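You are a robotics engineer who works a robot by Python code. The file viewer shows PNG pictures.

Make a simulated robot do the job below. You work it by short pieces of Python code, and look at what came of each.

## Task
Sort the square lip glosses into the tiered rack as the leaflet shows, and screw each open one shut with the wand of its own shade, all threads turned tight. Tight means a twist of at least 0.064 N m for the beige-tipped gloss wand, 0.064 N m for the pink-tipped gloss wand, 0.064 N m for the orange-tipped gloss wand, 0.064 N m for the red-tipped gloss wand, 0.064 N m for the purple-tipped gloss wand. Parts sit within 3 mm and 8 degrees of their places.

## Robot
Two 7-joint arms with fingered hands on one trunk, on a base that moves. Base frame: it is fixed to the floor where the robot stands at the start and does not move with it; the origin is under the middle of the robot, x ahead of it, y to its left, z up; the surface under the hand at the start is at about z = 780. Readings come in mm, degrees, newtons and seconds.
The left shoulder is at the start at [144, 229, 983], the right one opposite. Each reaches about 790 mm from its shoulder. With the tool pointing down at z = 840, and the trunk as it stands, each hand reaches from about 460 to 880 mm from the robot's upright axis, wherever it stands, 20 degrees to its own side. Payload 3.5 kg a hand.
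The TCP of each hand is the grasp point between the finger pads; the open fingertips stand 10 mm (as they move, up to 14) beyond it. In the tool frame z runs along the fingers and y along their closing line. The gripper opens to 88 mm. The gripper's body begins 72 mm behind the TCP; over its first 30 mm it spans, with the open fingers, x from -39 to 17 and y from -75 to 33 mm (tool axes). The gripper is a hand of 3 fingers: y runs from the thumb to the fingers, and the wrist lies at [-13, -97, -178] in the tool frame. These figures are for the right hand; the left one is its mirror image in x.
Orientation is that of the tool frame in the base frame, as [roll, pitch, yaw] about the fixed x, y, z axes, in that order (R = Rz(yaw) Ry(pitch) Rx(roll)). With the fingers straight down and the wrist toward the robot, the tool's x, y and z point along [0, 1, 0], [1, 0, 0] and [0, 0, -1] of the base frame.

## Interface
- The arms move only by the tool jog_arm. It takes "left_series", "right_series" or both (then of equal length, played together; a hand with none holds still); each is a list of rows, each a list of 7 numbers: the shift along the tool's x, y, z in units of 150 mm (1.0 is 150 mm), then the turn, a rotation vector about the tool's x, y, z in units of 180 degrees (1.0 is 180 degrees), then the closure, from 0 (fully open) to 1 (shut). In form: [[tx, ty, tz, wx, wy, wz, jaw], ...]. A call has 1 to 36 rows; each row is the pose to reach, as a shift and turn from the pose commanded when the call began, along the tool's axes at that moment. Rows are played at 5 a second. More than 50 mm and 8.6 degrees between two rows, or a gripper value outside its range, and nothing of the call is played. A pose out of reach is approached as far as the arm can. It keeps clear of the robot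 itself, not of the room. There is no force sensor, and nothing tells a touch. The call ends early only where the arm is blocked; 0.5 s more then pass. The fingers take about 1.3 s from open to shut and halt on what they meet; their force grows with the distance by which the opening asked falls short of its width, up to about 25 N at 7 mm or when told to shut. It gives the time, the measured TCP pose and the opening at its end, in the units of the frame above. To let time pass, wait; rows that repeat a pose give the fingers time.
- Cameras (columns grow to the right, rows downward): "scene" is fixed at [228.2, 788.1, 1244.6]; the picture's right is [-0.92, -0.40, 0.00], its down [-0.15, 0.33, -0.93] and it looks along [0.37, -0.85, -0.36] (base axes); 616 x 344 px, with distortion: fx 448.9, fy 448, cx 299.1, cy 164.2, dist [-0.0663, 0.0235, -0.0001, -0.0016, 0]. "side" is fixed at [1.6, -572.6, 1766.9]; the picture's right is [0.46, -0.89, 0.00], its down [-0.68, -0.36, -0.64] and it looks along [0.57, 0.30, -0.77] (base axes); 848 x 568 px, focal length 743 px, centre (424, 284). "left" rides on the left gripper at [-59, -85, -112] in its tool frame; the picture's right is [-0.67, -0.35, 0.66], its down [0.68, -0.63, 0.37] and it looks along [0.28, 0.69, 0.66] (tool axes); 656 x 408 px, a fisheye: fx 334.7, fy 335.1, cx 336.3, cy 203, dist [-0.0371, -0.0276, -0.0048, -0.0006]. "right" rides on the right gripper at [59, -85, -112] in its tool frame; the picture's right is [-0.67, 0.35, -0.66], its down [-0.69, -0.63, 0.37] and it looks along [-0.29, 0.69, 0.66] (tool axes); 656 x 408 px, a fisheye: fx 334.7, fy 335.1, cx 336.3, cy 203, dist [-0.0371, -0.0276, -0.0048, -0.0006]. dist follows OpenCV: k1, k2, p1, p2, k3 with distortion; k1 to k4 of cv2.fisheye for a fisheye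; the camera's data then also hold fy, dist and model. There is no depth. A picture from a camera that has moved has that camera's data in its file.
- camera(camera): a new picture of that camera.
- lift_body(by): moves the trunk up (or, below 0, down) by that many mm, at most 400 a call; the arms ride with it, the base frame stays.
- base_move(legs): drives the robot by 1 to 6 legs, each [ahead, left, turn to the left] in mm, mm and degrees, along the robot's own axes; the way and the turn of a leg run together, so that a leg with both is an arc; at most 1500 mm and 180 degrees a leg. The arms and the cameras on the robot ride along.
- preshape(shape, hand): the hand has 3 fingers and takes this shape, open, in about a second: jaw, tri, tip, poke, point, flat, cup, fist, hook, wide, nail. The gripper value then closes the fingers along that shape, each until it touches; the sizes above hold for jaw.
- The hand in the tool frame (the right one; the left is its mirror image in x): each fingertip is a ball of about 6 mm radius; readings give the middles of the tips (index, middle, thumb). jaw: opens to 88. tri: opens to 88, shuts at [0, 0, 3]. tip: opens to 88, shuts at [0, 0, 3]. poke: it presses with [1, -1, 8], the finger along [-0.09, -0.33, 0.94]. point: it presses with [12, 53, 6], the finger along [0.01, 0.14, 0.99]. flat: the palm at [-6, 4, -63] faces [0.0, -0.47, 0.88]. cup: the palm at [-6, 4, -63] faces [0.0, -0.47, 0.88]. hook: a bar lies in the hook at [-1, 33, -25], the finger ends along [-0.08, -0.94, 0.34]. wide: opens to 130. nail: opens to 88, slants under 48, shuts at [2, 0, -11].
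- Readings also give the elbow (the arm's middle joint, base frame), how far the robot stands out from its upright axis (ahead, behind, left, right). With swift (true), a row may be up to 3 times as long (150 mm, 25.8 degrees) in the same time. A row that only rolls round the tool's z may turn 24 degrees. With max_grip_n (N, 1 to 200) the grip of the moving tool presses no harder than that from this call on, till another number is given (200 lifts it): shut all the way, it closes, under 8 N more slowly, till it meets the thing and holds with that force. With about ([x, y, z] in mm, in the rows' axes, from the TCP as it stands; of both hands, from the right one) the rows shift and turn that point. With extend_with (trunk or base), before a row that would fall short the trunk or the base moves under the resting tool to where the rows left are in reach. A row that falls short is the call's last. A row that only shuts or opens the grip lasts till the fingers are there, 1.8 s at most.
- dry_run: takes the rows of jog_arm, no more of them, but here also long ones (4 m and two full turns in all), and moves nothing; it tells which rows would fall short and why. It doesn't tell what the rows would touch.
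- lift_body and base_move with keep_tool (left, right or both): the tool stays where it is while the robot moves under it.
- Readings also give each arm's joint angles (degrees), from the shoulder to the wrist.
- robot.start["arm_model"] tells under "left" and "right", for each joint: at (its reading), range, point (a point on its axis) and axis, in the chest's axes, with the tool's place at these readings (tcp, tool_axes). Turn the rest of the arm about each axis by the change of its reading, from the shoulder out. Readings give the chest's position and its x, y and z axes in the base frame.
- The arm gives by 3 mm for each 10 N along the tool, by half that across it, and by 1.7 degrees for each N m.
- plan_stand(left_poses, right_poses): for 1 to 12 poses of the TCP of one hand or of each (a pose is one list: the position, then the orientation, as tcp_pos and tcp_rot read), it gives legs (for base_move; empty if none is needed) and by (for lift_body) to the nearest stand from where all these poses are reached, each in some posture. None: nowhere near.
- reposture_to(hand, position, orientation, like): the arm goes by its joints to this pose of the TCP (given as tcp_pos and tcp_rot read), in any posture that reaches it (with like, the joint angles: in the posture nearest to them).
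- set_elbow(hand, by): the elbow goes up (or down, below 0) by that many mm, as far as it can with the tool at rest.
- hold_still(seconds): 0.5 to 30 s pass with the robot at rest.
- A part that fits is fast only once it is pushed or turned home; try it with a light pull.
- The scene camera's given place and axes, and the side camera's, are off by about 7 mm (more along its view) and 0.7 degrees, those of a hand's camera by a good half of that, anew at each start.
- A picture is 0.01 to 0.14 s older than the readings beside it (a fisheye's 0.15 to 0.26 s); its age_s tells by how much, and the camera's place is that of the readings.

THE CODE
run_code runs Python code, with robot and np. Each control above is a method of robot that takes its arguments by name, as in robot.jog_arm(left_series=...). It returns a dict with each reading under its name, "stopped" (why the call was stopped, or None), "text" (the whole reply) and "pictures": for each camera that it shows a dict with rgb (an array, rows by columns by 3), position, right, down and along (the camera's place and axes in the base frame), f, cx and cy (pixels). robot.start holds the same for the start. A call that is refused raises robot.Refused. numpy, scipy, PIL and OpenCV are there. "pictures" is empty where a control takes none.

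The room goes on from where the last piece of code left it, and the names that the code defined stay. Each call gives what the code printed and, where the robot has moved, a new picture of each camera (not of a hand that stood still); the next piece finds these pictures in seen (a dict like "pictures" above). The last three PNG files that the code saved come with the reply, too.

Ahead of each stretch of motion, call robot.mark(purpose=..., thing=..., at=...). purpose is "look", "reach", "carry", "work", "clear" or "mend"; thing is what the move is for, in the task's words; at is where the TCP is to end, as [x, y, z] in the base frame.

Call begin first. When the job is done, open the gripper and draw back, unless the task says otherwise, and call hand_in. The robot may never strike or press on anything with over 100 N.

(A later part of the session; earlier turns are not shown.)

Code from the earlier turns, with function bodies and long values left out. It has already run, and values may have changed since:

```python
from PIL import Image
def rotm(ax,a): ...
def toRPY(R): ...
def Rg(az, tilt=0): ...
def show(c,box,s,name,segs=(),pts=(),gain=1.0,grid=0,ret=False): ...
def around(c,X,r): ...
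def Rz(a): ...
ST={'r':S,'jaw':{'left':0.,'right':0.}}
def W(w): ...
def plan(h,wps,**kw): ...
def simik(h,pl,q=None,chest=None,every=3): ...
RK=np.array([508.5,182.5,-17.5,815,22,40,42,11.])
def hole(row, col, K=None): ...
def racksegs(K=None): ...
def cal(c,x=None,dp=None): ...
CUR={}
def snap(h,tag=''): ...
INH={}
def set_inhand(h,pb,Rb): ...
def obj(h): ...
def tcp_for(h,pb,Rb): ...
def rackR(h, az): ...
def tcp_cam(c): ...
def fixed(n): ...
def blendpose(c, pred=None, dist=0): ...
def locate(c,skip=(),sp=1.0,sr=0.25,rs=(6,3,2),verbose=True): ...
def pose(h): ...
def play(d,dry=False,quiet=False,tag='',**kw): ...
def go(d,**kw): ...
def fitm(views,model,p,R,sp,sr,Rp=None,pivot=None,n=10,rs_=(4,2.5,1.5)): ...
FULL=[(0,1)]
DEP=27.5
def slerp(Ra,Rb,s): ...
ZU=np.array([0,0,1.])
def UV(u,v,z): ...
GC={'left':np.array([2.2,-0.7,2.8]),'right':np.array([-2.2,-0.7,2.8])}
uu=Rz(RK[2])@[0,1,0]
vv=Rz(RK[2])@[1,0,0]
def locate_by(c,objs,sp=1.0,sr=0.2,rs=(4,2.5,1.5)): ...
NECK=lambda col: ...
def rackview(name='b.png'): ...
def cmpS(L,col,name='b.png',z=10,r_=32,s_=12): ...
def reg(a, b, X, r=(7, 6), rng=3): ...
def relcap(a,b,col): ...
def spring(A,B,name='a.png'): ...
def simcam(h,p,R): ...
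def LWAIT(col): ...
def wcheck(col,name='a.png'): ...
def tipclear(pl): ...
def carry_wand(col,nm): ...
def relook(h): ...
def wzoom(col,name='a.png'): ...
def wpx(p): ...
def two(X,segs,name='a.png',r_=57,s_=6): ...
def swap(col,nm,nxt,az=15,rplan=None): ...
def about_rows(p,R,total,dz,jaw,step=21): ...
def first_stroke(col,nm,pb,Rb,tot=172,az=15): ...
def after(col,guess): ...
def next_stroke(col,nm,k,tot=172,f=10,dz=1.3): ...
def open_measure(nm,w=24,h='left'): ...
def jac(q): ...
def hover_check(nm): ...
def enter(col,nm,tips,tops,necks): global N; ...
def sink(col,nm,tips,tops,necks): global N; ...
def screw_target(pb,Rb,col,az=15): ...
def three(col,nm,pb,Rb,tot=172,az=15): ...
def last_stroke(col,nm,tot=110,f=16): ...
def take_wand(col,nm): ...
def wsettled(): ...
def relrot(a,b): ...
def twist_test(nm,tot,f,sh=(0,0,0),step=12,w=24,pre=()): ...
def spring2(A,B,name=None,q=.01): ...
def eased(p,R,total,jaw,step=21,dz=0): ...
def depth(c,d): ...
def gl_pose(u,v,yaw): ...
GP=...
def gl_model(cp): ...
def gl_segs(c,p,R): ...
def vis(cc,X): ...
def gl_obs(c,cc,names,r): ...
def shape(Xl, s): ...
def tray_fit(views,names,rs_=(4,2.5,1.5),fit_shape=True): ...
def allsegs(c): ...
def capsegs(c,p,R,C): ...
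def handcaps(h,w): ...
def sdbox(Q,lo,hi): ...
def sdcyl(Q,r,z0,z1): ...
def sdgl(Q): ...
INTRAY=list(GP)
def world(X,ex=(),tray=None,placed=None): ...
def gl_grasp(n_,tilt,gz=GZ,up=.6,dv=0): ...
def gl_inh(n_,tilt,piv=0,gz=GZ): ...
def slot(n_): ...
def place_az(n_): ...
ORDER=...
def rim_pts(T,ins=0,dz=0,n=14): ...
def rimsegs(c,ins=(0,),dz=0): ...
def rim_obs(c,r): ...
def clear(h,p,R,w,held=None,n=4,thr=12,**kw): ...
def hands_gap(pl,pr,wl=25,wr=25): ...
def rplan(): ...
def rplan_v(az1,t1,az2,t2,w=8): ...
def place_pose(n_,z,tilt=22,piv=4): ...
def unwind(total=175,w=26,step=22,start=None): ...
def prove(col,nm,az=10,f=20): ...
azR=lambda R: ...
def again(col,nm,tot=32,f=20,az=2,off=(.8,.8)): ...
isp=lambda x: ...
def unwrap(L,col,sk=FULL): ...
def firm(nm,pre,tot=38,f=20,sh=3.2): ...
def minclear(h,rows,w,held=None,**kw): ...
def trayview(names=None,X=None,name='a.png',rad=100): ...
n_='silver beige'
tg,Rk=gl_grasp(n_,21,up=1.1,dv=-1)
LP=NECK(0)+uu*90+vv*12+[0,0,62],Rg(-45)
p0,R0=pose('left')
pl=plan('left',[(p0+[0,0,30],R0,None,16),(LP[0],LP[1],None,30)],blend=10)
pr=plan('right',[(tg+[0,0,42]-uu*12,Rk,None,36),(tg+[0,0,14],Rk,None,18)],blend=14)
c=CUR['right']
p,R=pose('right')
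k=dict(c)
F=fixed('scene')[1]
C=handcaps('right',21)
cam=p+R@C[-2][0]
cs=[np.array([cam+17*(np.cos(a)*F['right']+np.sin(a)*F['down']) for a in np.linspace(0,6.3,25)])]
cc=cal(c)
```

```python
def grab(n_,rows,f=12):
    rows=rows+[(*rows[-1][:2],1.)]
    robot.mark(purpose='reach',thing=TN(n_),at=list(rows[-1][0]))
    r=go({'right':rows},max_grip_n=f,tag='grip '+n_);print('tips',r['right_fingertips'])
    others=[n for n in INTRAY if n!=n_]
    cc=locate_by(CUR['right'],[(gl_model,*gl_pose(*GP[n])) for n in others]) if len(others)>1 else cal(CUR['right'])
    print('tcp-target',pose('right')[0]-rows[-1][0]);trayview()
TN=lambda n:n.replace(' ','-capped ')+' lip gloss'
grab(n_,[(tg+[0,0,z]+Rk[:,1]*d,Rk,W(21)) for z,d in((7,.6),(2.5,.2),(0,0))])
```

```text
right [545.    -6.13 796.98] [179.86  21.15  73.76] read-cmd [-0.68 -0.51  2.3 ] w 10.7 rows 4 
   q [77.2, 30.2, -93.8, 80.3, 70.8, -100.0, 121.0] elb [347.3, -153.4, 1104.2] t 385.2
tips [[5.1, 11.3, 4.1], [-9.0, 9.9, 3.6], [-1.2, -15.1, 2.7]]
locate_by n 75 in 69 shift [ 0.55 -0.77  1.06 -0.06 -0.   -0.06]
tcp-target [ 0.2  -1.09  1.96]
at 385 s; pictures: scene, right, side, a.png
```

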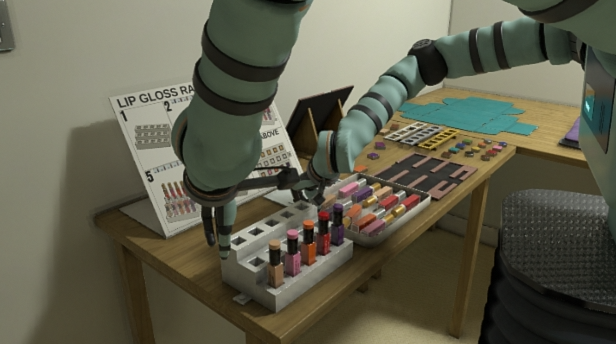

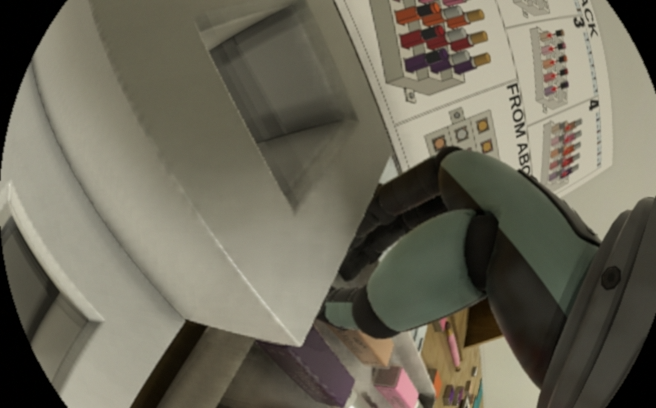

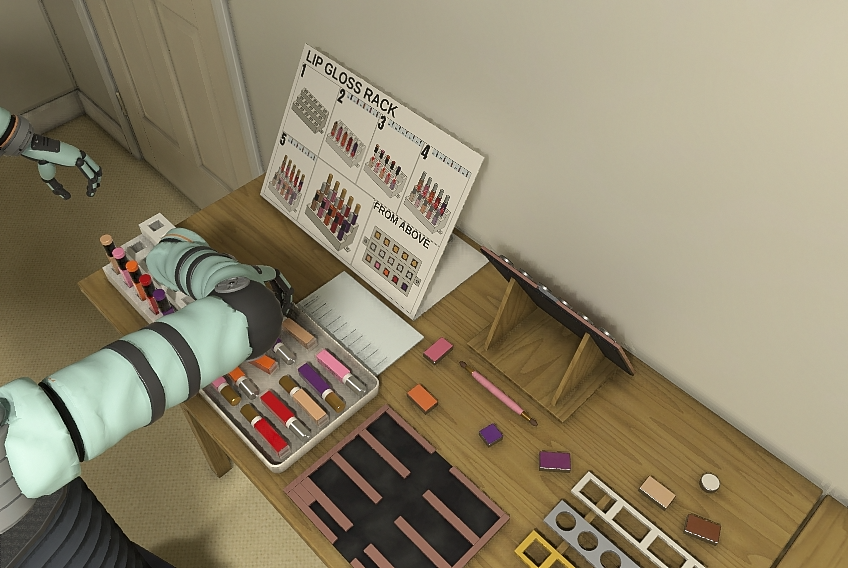

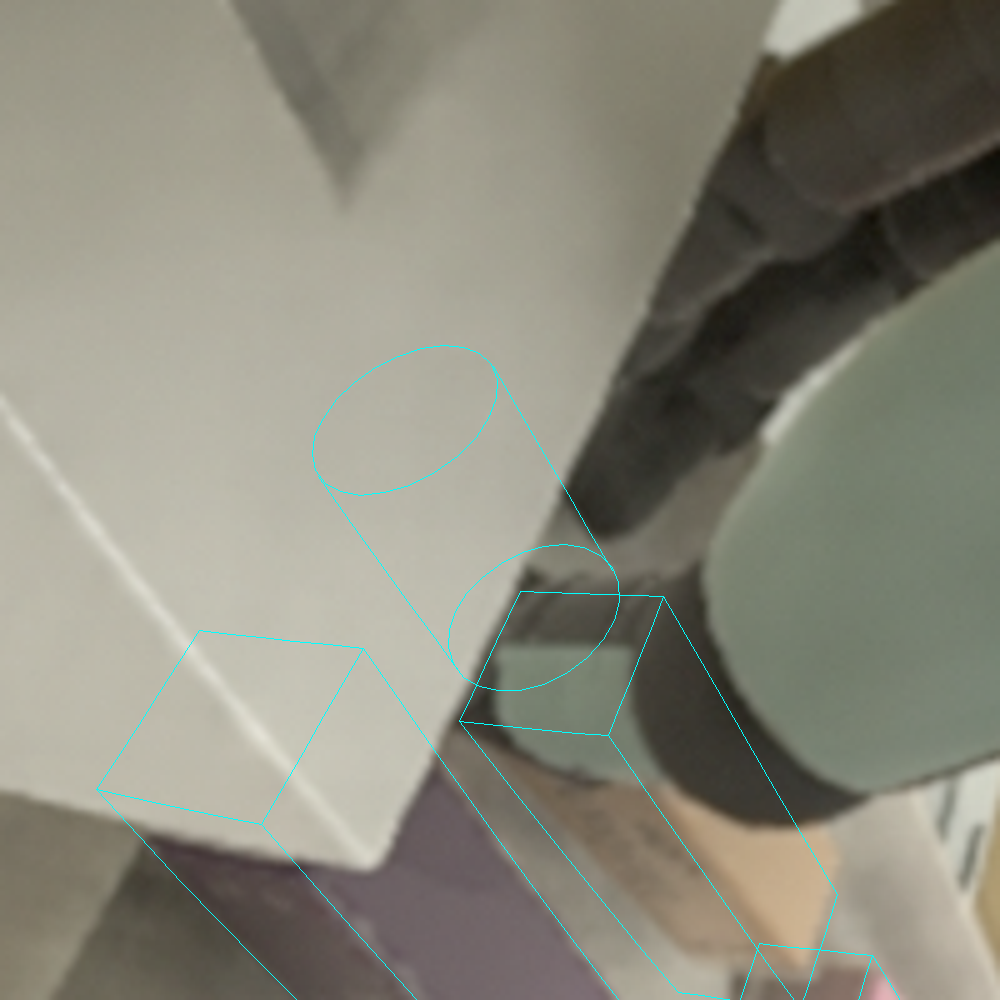

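```python
c=CUR['right'];cc=cal(c);F={k:fixed(k) for k in('scene','side')};p,R=pose('right')
for n in('silver beige','silver purple'):
    pb,Rb=gl_pose(*GP[n]);pv=(0,0,87)
    def mdl(cp): return [s for s in gl_model(cp) if n!='silver beige' or s[0][2]<45] if n=='silver beige' else [s for s in gl_model(cp) if s[0][2]>35]
    pb2,Rb2=fitm([(c,cc),F['side']],mdl,pb,Rb,(1,1.5,.7),(2,2,2),Rp=np.c_[uu,-vv,ZU]@np.diag([1,1,1]),pivot=pv,n=12)
    print(n,'bottom moved (u,v,z)',np.array([uu,vv,ZU])@(pb2-pb),'cap moved',np.array([uu,vv,ZU])@(pb2+Rb2[:,2]*87-pb-Rb[:,2]*87),'cap in hand',R.T@(pb2+Rb2[:,2]*87.5-p))
    if n=='silver beige': PB=pb2,Rb2
    else: PP=pb2,Rb2
sg=lambda k:gl_segs(k,*PB)+gl_segs(k,*PP)
o=Image.new('RGB',(1800,720));o.paste(show(cc,(250,268,430,408),5,'',sg(cc),gain=1.6,ret=True),(0,0));k=F['side'][1];o.paste(show(k,around(k,PB[0]+PB[1][:,2]*30,45),10,'',sg(k),gain=1.4,ret=True),(900,-90));o.save('a.png')
```

```text
fit n 40/54 in 35 x [-0.27 -0.72  0.04 -1.09  0.41  2.12] sd [0.6  0.95 0.67 1.15 0.54 0.76] costs [np.float64(21.7), np.float64(21.8), np.float64(21.9), np.float64(22.2)]
silver beige bottom moved (u,v,z) [-0.13  3.92  0.74] cap moved [-0.27  0.72  0.04] cap in hand [-0.44  0.48  5.37]
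fit n 63/90 in 57 x [-0.06 -0.11  0.1  -0.02  0.4   0.11] sd [0.41 0.29 0.39 0.92 1.05 0.68] costs [np.float64(37.3), np.float64(37.3), np.float64(37.3), np.float64(37.3)]
silver purple bottom moved (u,v,z) [-0.06 -0.06 -0.5 ] cap moved [-0.06  0.11  0.1 ] cap in hand [-68.42 -38.12  31.58]
at 385 s; pictures: a.png
```

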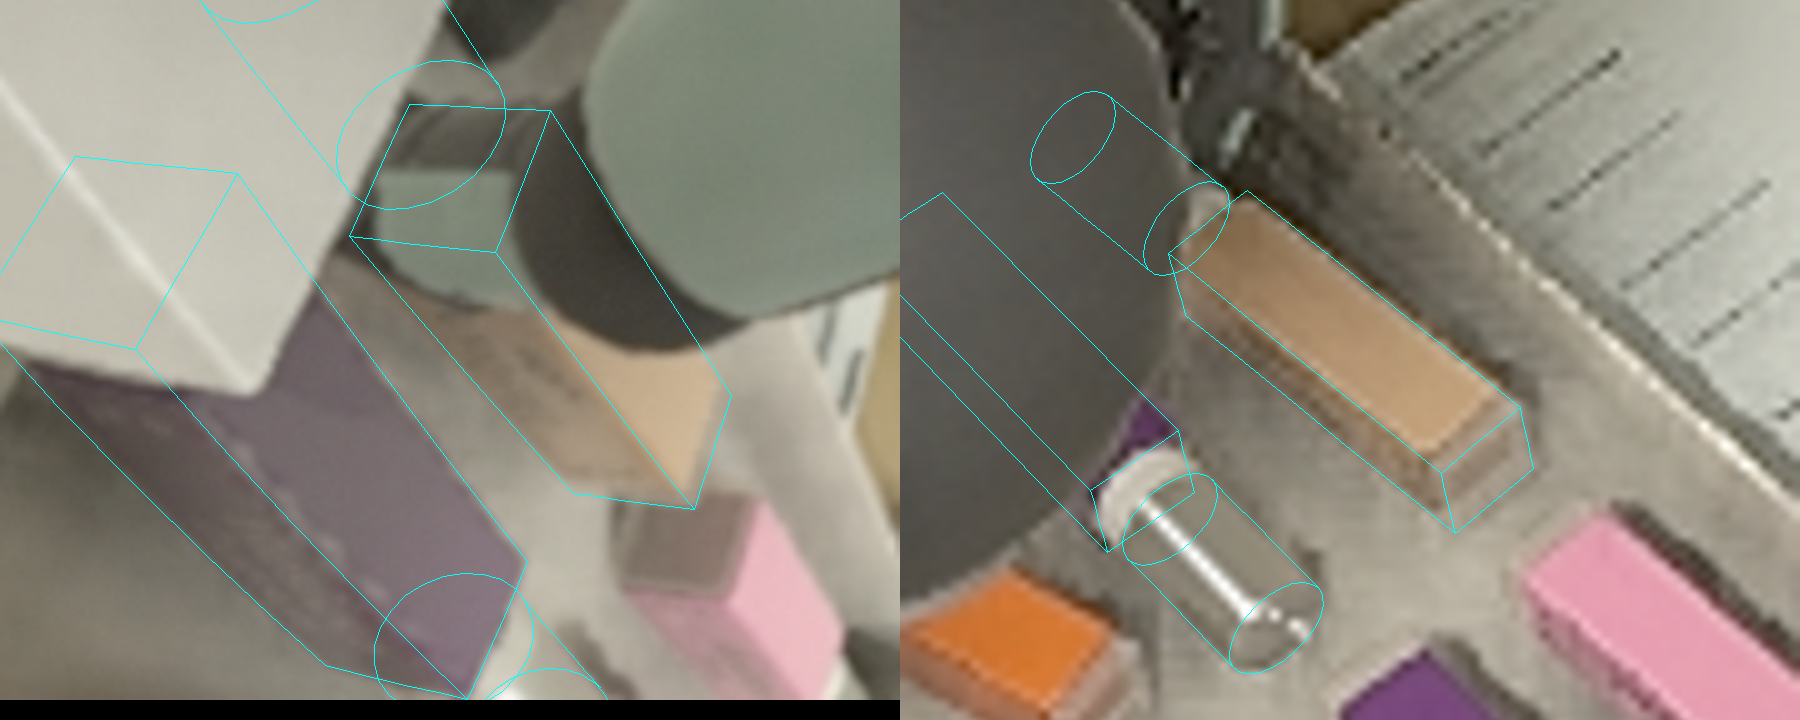

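```python
def droop(piv):
    b,M=INH['right'];g=GC['right'];Q=rotm([0,1,0],np.radians(piv)*np.sign(M[0,2]));INH['right']=(g+Q@(b-g),Q@M)
def carry_rows(n_,via,zh=10,zpre=42,w=8.2,lift=24,blend=22,v=40):
    H=hole(*slot(n_));Rb=rackR('right',place_az(n_));p0,R0=pose('right');p1,R1=tcp_for('right',H+[0,0,zh],Rb);p2=p1+[0,0,zpre-zh]
    wp=[(p0+[0,0,lift],R0,None,14)]+[(UV(*x),slerp(R0,R1,s),None,v) for x,s in via]+[(p2,R1,None,v),(p1,R1,None,18)]
    return plan('right',wp,blend=blend,w=w),H,Rb
def uvz(p): return np.round([p@uu,p@vv,p[2]],1)
set_inhand('right',*PB);k0=INH['right'];droop(3);print(INH['right'][0],uvz(pose('right')[0]))
INTRAY.remove(n_)
rows,H,Rb=carry_rows(n_,[((165,505,880),.18),((270,455,965),.68)],zpre=36)
print(uvz(rows[-1][0]),len(rows));print(minclear('right',rows[2:],14,held=INH['right']));print(min(hands_gap([pose('left')],rows)))
for p,R,_ in rows: print(uvz(p),uvz(p+R@INH['right'][0]),clear('right',p,R,14,held=INH['right'],thr=20,n=2))
simik('right',rows);r=play({'right':rows},dry=True)
```

```text
in hand [-82.2    3.72  36.36] axis [ 93.44  -3.7  -35.42] xaxis [-35.5   -1.64 -93.47]
[-80.33   3.72  40.5 ] [158.  522.1 798.2]
[403.7 428.7 936.3] 16
([20.9, 33.8, 39.9, 42.9, 41.9, 35.4, 21.7, 18.6, 17.4, 15.0, 16.5, 15.4, 9.5, 7.5], (7.5, 'gloss', 'tier1'))
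59
[158.  522.1 802.5] [ 68.6 527.9 793.8] [(3.3, 'thumb', 'silver purple'), (4.9, 'index', 'wall')]
[158.1 522.  814.6] [ 68.6 527.8 805.9] [(10.1, 'thumb tip', 'silver purple'), (10.7, 'index tip', 'wall')]
[159.6 518.2 835. ] [ 70.9 523.9 821.1] []
[163.1 509.9 863.2] [ 77.1 515.2 837.3] []
[173.5 501.2 886. ] [ 91.7 506.1 848.5] []
[191.8 492.2 901.7] [116.  496.7 853.4] []
[210.7 483.2 917. ] [142.1 487.2 858.7] []
[229.5 474.3 932.3] [169.6 477.7 865.2] []
[248.4 465.3 947.5] [198.1 468.1 872.9] []
[268.8 456.4 961.5] [229.1 458.7 880.7] [(18.6, 'gloss', 'tier2')]
[302.1 448.7 964.4] [273.9 450.4 878.9] [(17.4, 'gloss', 'tier2')]
[339.6 441.3 963.6] [323.3 442.5 875.1] [(15.0, 'gloss', 'tier2')]
[377.1 433.9 962.9] [373.1 434.6 872.9] [(16.5, 'gloss', 'tier2')]
[402.4 428.9 956.8] [407.1 429.3 866.8] [(15.4, 'gloss', 'tier2')]
[403.7 428.7 941.9] [408.4 429.  851.9] [(9.5, 'gloss', 'tier2'), (13.0, 'gloss', 'tier1')]
[403.7 428.7 936.3] [408.4 429.  846.4] [(7.5, 'gloss', 'tier1'), (9.3, 'gloss', 'tier2')]
0 [545.  -7. 802.] [  74.   30.  -89.   80.   69. -102.  119.] 0.0 53 [ 342. -159. 1093.]
3 [535.   1. 863.] [  72.   40.  -77.   96.   70. -106.  122.] 0.0 48 [ 330. -208. 1104.]
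6 [524.  55. 917.] [ 64.  43. -62. 108.  64. -98. 126.] 0.0 36 [ 309. -235. 1083.]
9 [516. 118. 961.] [ 49.  33. -43. 114.  50. -91. 124.] 0.0 30 [ 276. -213. 1006.]
12 [528. 228. 963.] [ 37.   9. -36. 102.  23. -66. 114.] 0.0 32 [ 227. -106.  930.]
15 [531. 255. 936.] [ 33.   3. -35.  94.  14. -52. 110.] 0.0 26 [204. -79. 916.]
at 385 s; pictures: scene, side
```

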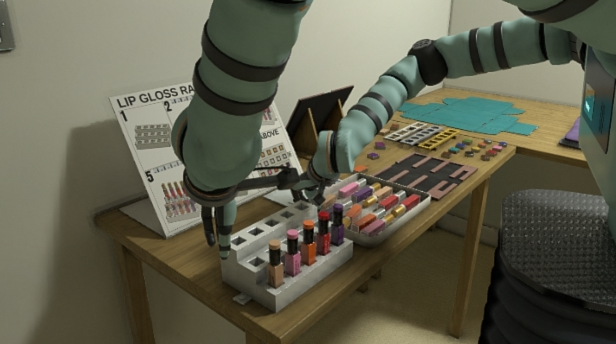

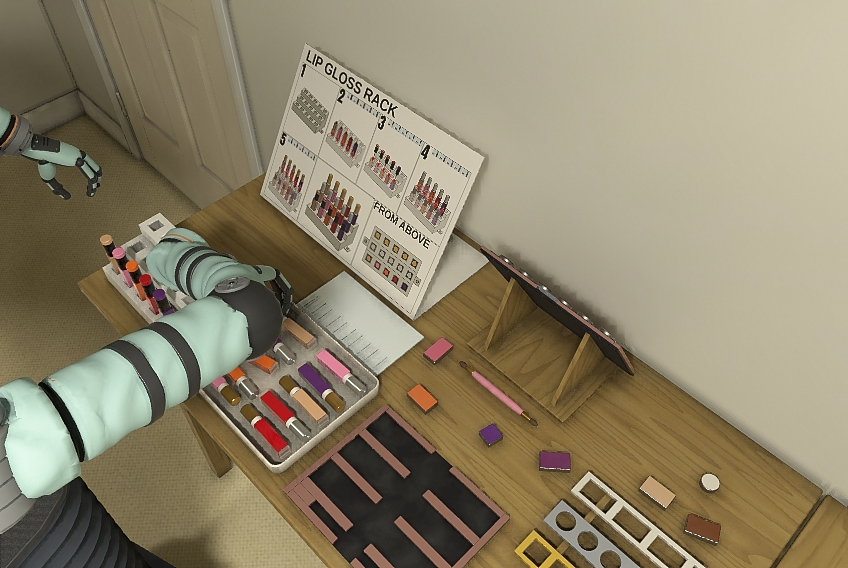

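```python
robot.mark(purpose='carry',thing=TN(n_),at=list(tcp_for('right',H+[0,0,-DEP],Rb)[0]))
p0,R0=pose('right');r=go({'right':plan('right',[(p0+[0,0,32],R0,None,14)])},tag='lifted');print(r['right_fingertips'])
locate_by(CUR['right'],[(gl_model,*gl_pose(*GP[n])) for n in INTRAY])
def inhand(name='a.png',use=(),sp=(1,1,1),sr=(4,4,3),n=16,rad=110):
    c=CUR['right'];cc=cal(c);p,R=pose('right');pb,Rb=obj('right');pv=Rb.T@(p+R@[0,0,3]-pb);F={k:fixed(k) for k in('scene','side')}
    pb,Rb=fitm([(c,cc)]+[F[k] for k in use],gl_model,pb,Rb,sp,sr,Rp=R,pivot=pv,n=n);set_inhand('right',pb,Rb);print('grip point',R.T@(pb+Rb[:,2]*87.5-p),'angle to tool z',np.degrees(np.arccos(-INH['right'][1][2,2])))
    X=pb+Rb[:,2]*55;o=Image.new('RGB',(1330,880));o.paste(show(cc,around(cc,X,rad),4,'',gl_segs(cc,pb,Rb),gain=1.5,ret=True),(0,0))
    for i,(_,k) in enumerate(F.values()): o.paste(show(k,around(k,X,55),4,'',gl_segs(k,pb,Rb),gain=1.3,ret=True),(890,440*i))
    o.save(name)
inhand(use=('side',))
```

```text
right [544.85  -7.28 829.23] [179.95  21.24  73.79] read-cmd [-1.66 -0.64 -2.71] w 8.5 rows 4 
   q [79.6, 33.0, -92.2, 84.9, 74.7, -103.7, 121.9] elb [348.7, -163.5, 1123.9] t 386.5
[[6.1, 10.9, 3.9], [-10.3, 8.5, 3.5], [-1.3, -11.7, 1.5]]
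locate_by n 118 in 105 shift [ 0.05 -0.33 -1.36  0.35  0.03 -0.07]
fit n 56/132 in 44 x [-0.28 -0.74  0.28 -0.1   5.85  0.67] sd [0.29 0.44 0.55 1.35 0.34 0.63] costs [np.float64(93.6), np.float64(96.3), np.float64(96.6), np.float64(101.5)]
in hand [-76.4    2.13  48.78] axis [ 86.92  -2.73 -49.38] xaxis [-49.44  -2.32 -86.9 ]
grip point [-0.35 -0.26  5.57] angle to tool z 60.4125532888335
at 386 s; pictures: scene, right, side, a.png
```

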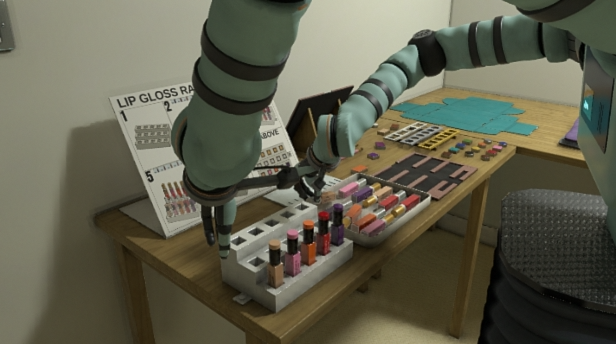

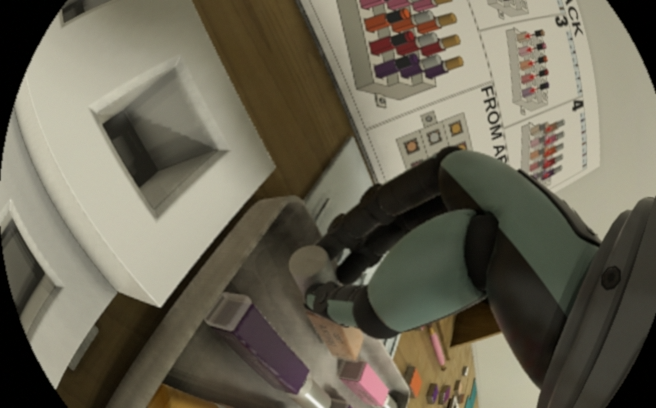

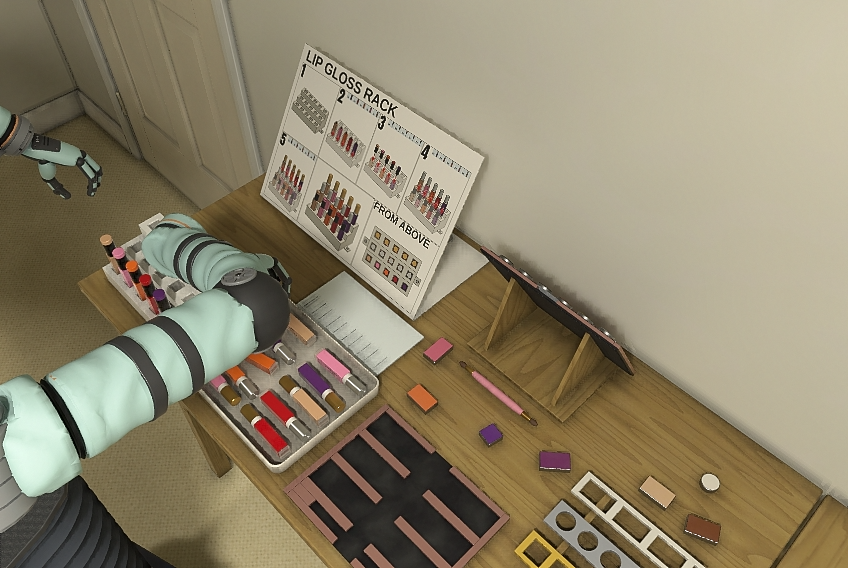

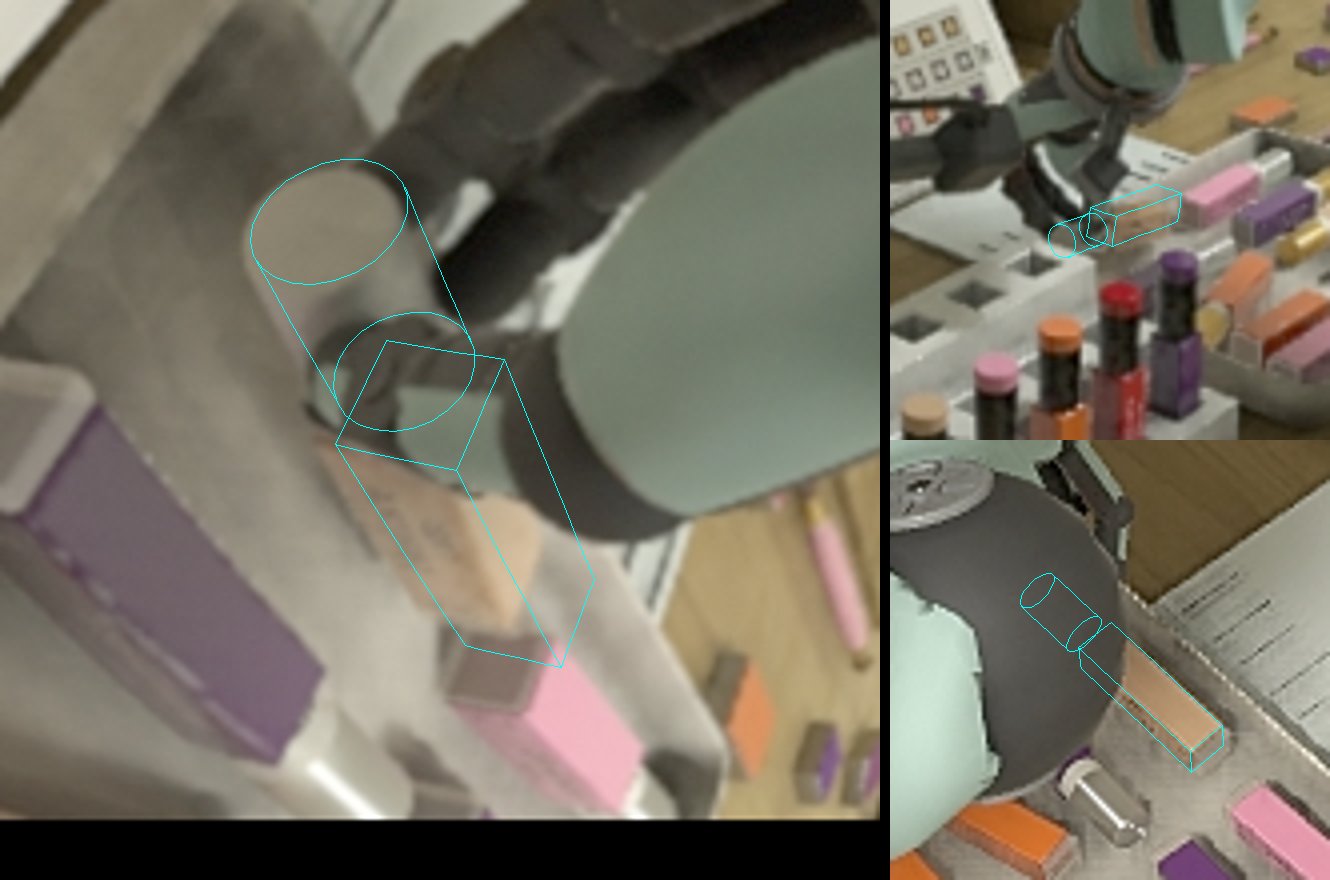

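```python
droop(8);inhand(use=('side','scene'),sp=(1.5,1.5,1.5),sr=(5,5,4),n=40);print(uvz(obj('right')[0]))
```

```text
fit n 125/198 in 96 x [ 0.32 -1.1   1.67 -1.75 -2.25 -3.06] sd [0.27 0.43 0.56 1.12 0.39 0.86] costs [np.float64(110.8), np.float64(112.0), np.float64(114.1), np.float64(114.2)]
in hand [-70.83   6.45  57.43] axis [ 81.22  -8.83 -57.67] xaxis [-58.    -1.59 -81.44]
grip point [ 0.24 -1.28  6.97] angle to tool z 54.782164404742396
[ 71.2 529.9 798.8]
at 386 s; pictures: a.png
```

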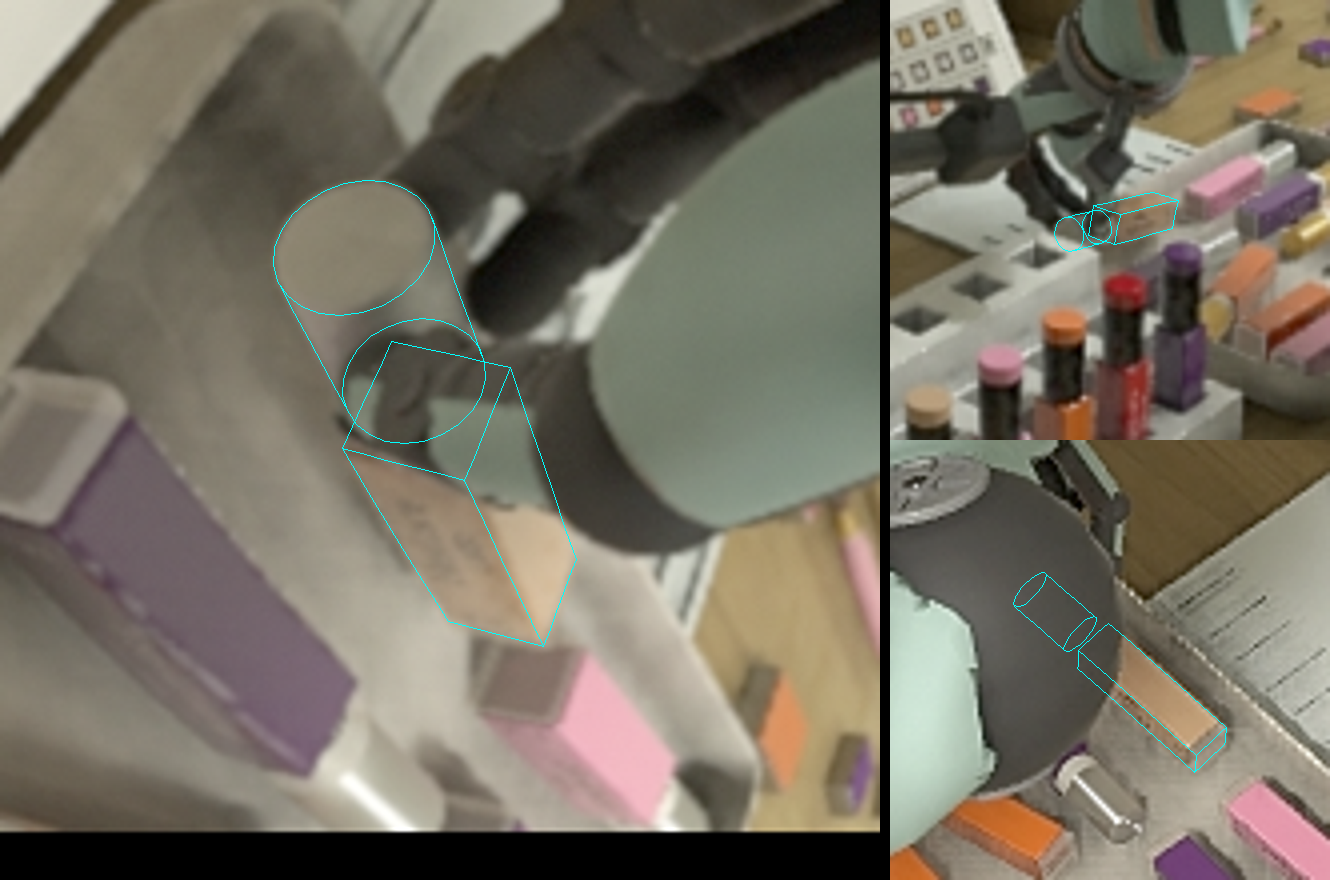

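```python
c0=CUR['right'];r=robot.hold_still(seconds=1.);ST['r']=r;c=snap('right');blendpose(c,tcp_cam(c0),0);print(r['right_fingertips'],r['right_grip_width'])
locate_by(c,[(gl_model,*gl_pose(*GP[n])) for n in INTRAY]);inhand(use=('side','scene'),sp=(1,1,1),sr=(3,3,3),n=20);print(uvz(obj('right')[0]))
o=Image.new('RGB',(1600,800))
for i,k in enumerate((c0,c)): o.paste(show(k,(270,225,400,365),6,'',gain=1.7,ret=True),(800*i,0))
o.save('b.png')
```

```text
[[6.1, 10.9, 3.9], [-10.3, 8.5, 3.5], [-1.3, -11.7, 1.5]] 8.5
locate_by n 118 in 108 shift [ 0.49 -0.1   0.31  0.08 -0.01 -0.02]
fit n 127/198 in 96 x [ 0.03 -0.    0.03  0.49  0.44 -0.18] sd [0.25 0.38 0.48 1.07 0.34 0.8 ] costs [np.float64(107.0), np.float64(107.1), np.float64(107.1), np.float64(107.1)]
in hand [-70.36   6.19  58.06] axis [ 80.75  -8.58 -58.36] xaxis [-58.62  -0.71 -81.01]
grip point [ 0.3  -1.32  6.99] angle to tool z 54.29555136379134
[ 71.3 529.8 798.4]
at 387 s; pictures: scene, side, a.png, b.png
```

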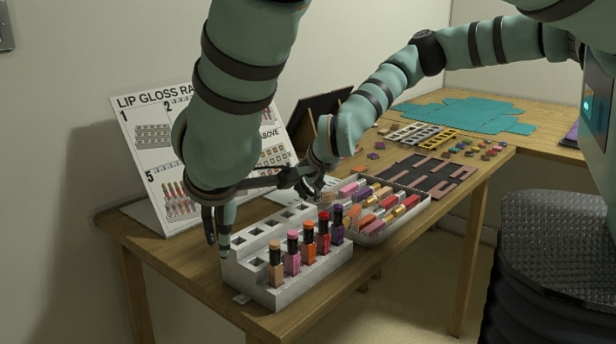

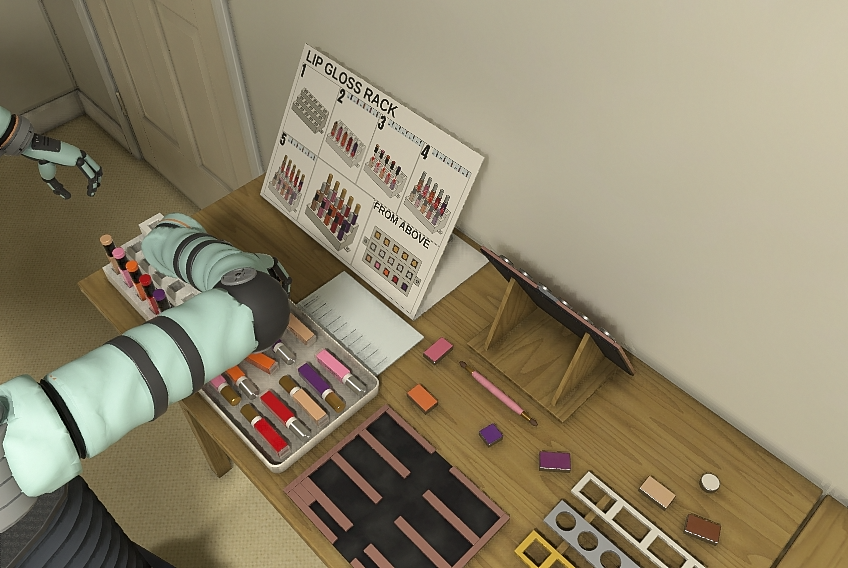

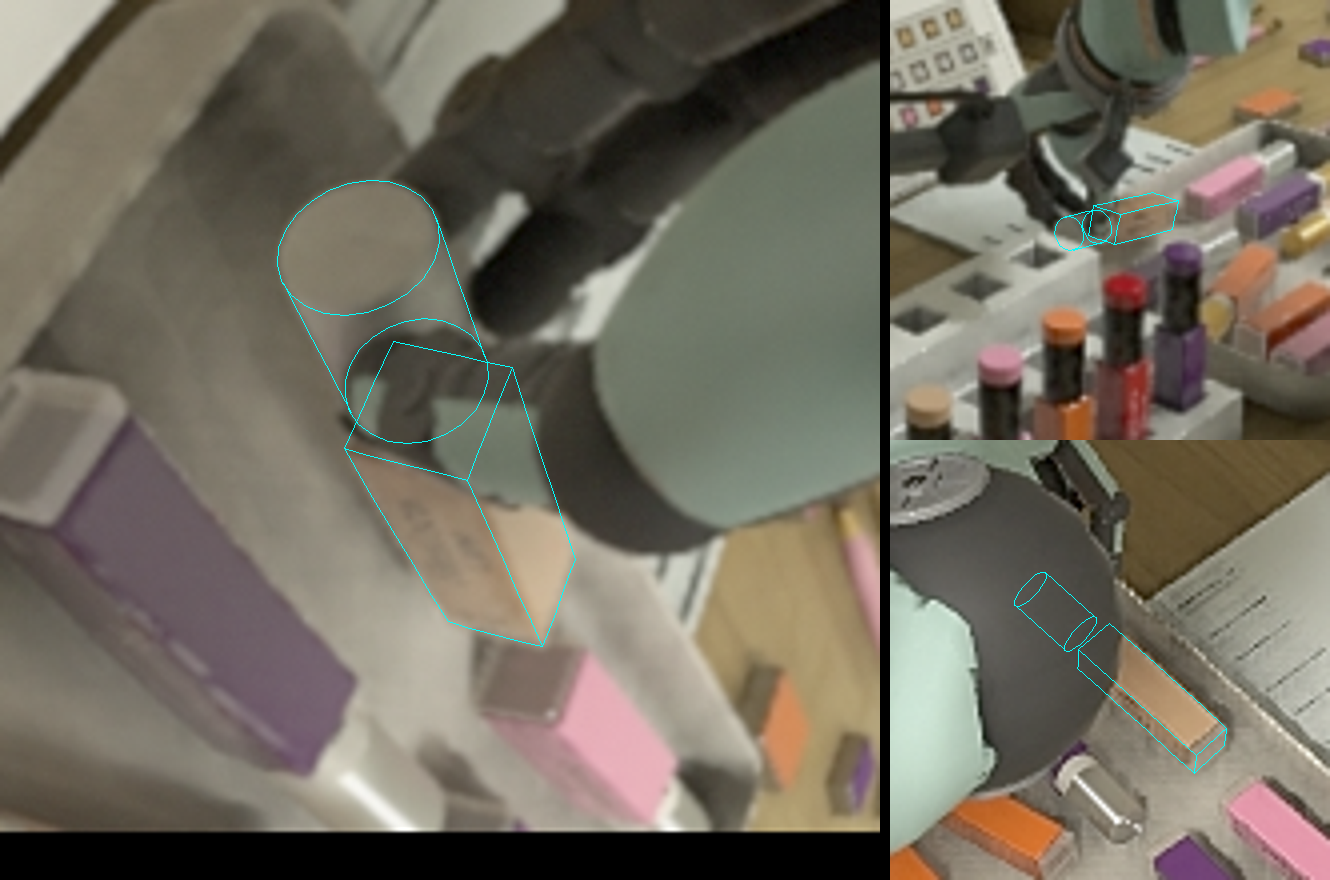

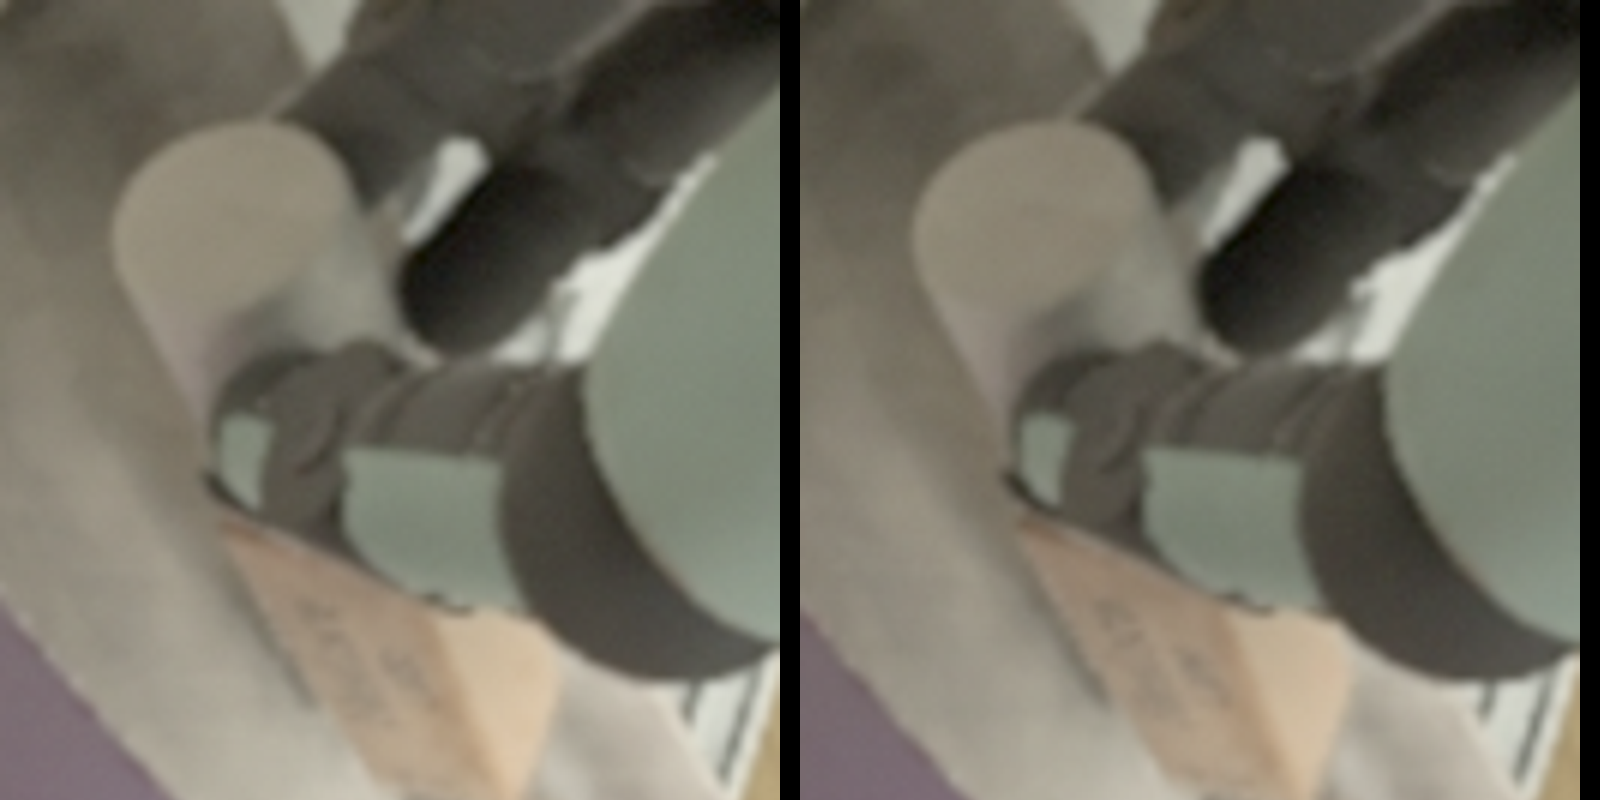

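```python
droop(1)
rows,H,Rb=carry_rows(n_,[((168,505,895),.25),((270,452,972),.75)],zpre=40,lift=20,w=7.5,v=36)
print(uvz(rows[-1][0]),len(rows));mc=minclear('right',rows,12,held=INH['right']);print(mc,min(hands_gap([pose('left')],rows)))
assert mc[1][0]>5
r=go({'right':rows},tag='over hole '+n_);print(r['right_fingertips'])
def hovercheck(H,name='a.png',use=('left','scene','side'),sp=(1,1,1),sr=(3,3,3),n=20,zv=25):
    c=CUR['right'];cc=locate(c,skip=FULL);cl=snap('left');blendpose(cl);cl['dp0']=LDP.copy();ll=locate(cl,skip=FULL,verbose=False)
    F={k:fixed(k) for k in('scene','side')};F['left']=(cl,ll)
    p,R=pose('right');pb,Rb=obj('right');pv=Rb.T@(p+R@[0,0,3]-pb)
    if n: pb,Rb=fitm([(c,cc)]+[F[k] for k in use],gl_model,pb,Rb,sp,sr,Rp=R,pivot=pv,n=n);set_inhand('right',pb,Rb)
    print('grip point',R.T@(pb+Rb[:,2]*87.5-p),'angle to tool z',np.degrees(np.arccos(-INH['right'][1][2,2])).round(1))
    print('in rack axes (back,left,up): offset',Rz(RK[2]).T@(pb-H),'lean',np.degrees(Rz(RK[2]).T@Rb[:,2])[:2],'turn',round((toRPY(Rb)[2]-RK[2]+45)%90-45,1))
    hs=lambda k:gl_segs(k,pb,Rb)+holeseg(H)
    X=pb+Rb[:,2]*zv;o=Image.new('RGB',(1800,800))
    o.paste(show(cc,around(cc,pb+Rb[:,2]*45,100),4,'',hs(cc),gain=1.5,ret=True),(0,0));o.paste(show(ll,around(ll,pb+Rb[:,2]*40,80),5,'',hs(ll),gain=1.5,ret=True).crop((100,0,700,800)),(800,0))
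    for i,k in enumerate(('scene','side')): k=F[k][1];o.paste(show(k,around(k,X+Rb[:,2]*12,40),5,'',hs(k),gain=1.3,ret=True),(1400,400*i))
    o.save(name)
def holeseg(H): 
    Q=Rz(RK[2]);P=[H+Q@[a*10.7,b*10.7,0] for a,b in((1,1),(1,-1),(-1,-1),(-1,1),(1,1))];return list(zip(P[:-1],P[1:]))
LDP=CUR['left']['dp'].copy();hovercheck(H)
```

```text
[402.7 430.7 937.7] 16
([11.2, 14.2, 23.7, 29.4, 33.6, 40.1, 39.1, 23.5, 13.2, 20.6, 19.5, 19.4, 21.0, 16.5, 9.5, 7.5], (7.5, 'gloss', 'tier1')) 59
right [531.91 254.6  936.28] [-172.05  -52.67   66.83] read-cmd [-0.33  0.97 -1.56] w 0.1 rows 16 
   q [63.6, 23.1, -65.7, 95.7, 31.7, -67.3, 148.8] elb [322.8, -138.6, 1038.2] t 391.1
[[7.4, -0.8, 2.3], [-9.0, 2.2, 2.6], [-0.5, 0.8, 1.2]]
locate n 23 in 16 rms px 0.34 shift from first guess [-0.12  1.03  0.78  0.19 -0.04  0.18]
fit n 162/264 in 93 x [ 1.12  1.04 -0.35 -4.57 -2.44 -1.48] sd [0.32 0.28 0.26 0.82 0.31 0.63] costs [np.float64(179.1), np.float64(185.7), np.float64(186.0), np.float64(186.9)]
in hand [-70.35  13.39  55.14] axis [ 81.87 -15.27 -55.36] xaxis [-56.65  -5.68 -82.21]
grip point [1.28 0.03 6.7 ] angle to tool z 56.4
in rack axes (back,left,up): offset [ 6.28 -1.43 10.61] lean [-4.   2.7] turn -2.1
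at 393 s; pictures: scene, right, side, a.png
```

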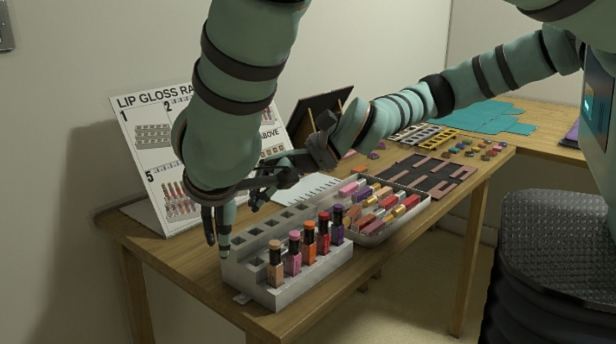

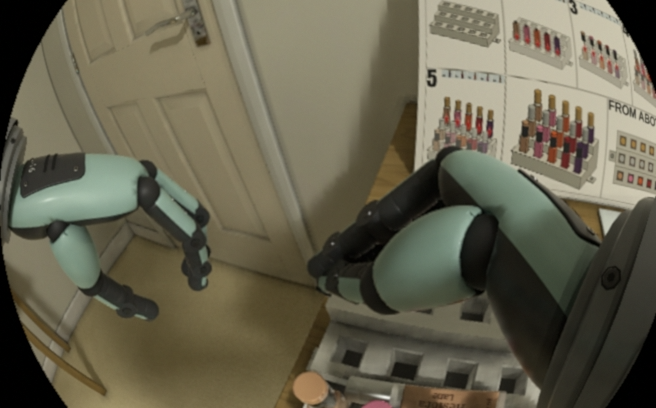

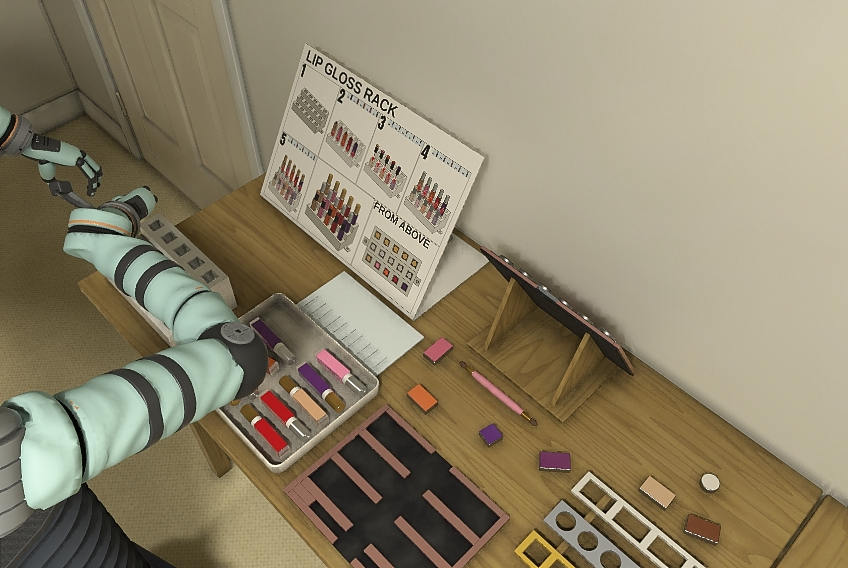

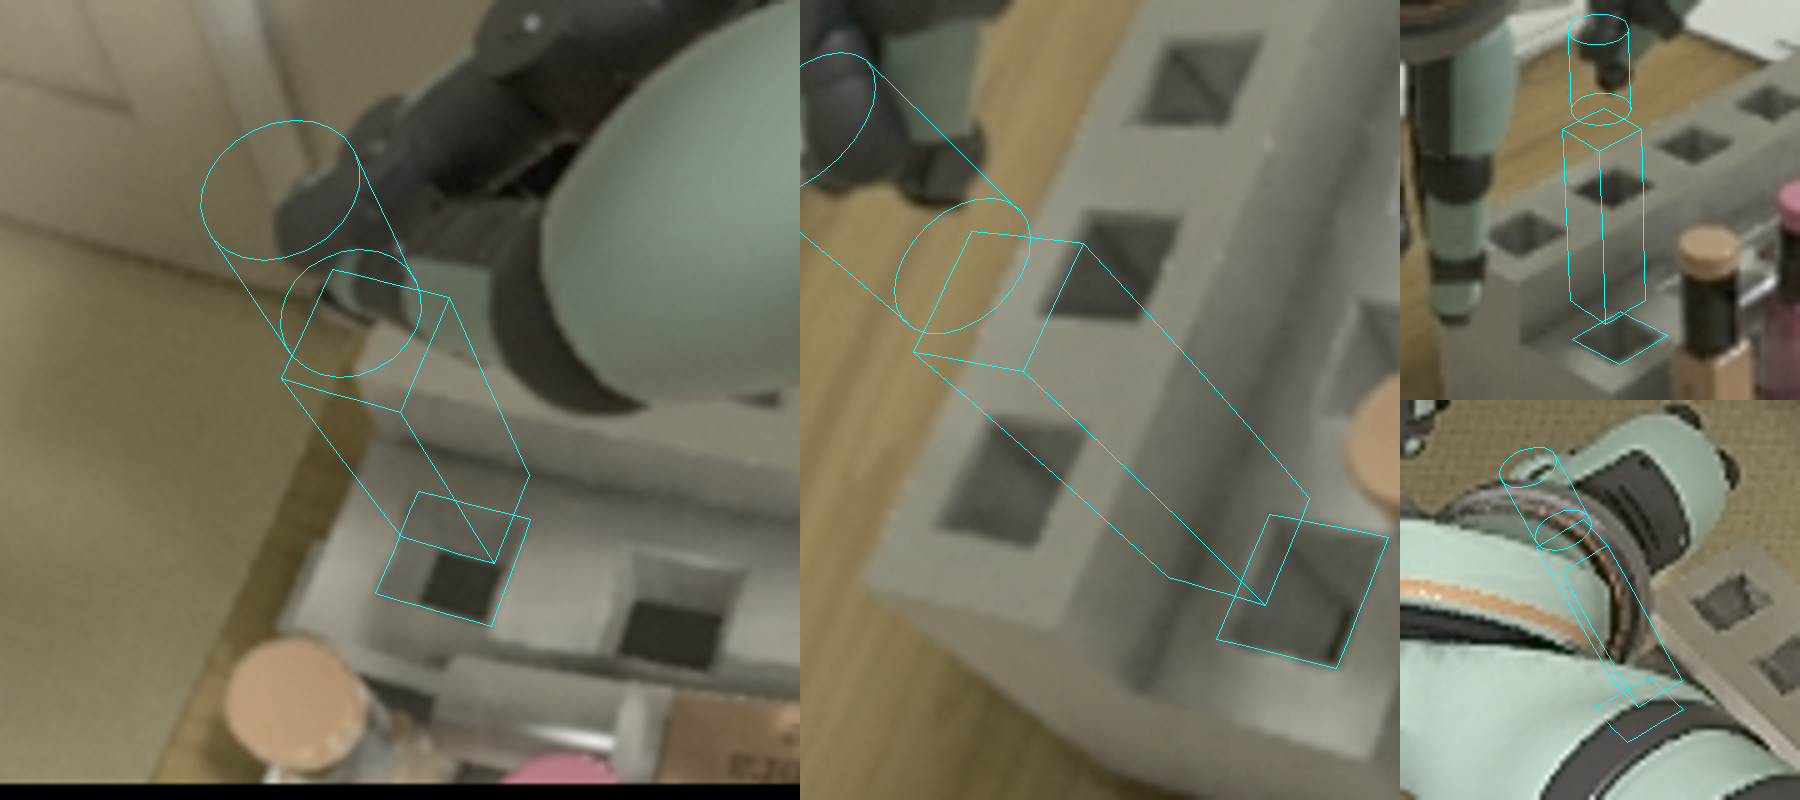

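```python
cl=CUR['left'];ll=cal(cl);cr=cal(CUR['right']);sc=fixed('scene')[1]
o=Image.new('RGB',(1800,1500));o.paste(show(ll,(380,0,600,240),4,'',gain=1.5,ret=True),(0,0));o.paste(show(sc,(210,180,390,320),5,'',gain=1.5,ret=True),(890,0));o.paste(show(cr,(270,290,560,408),4,'',gain=1.6,ret=True),(0,980));o.save('a.png')
```

```text
at 395 s; pictures: a.png
```

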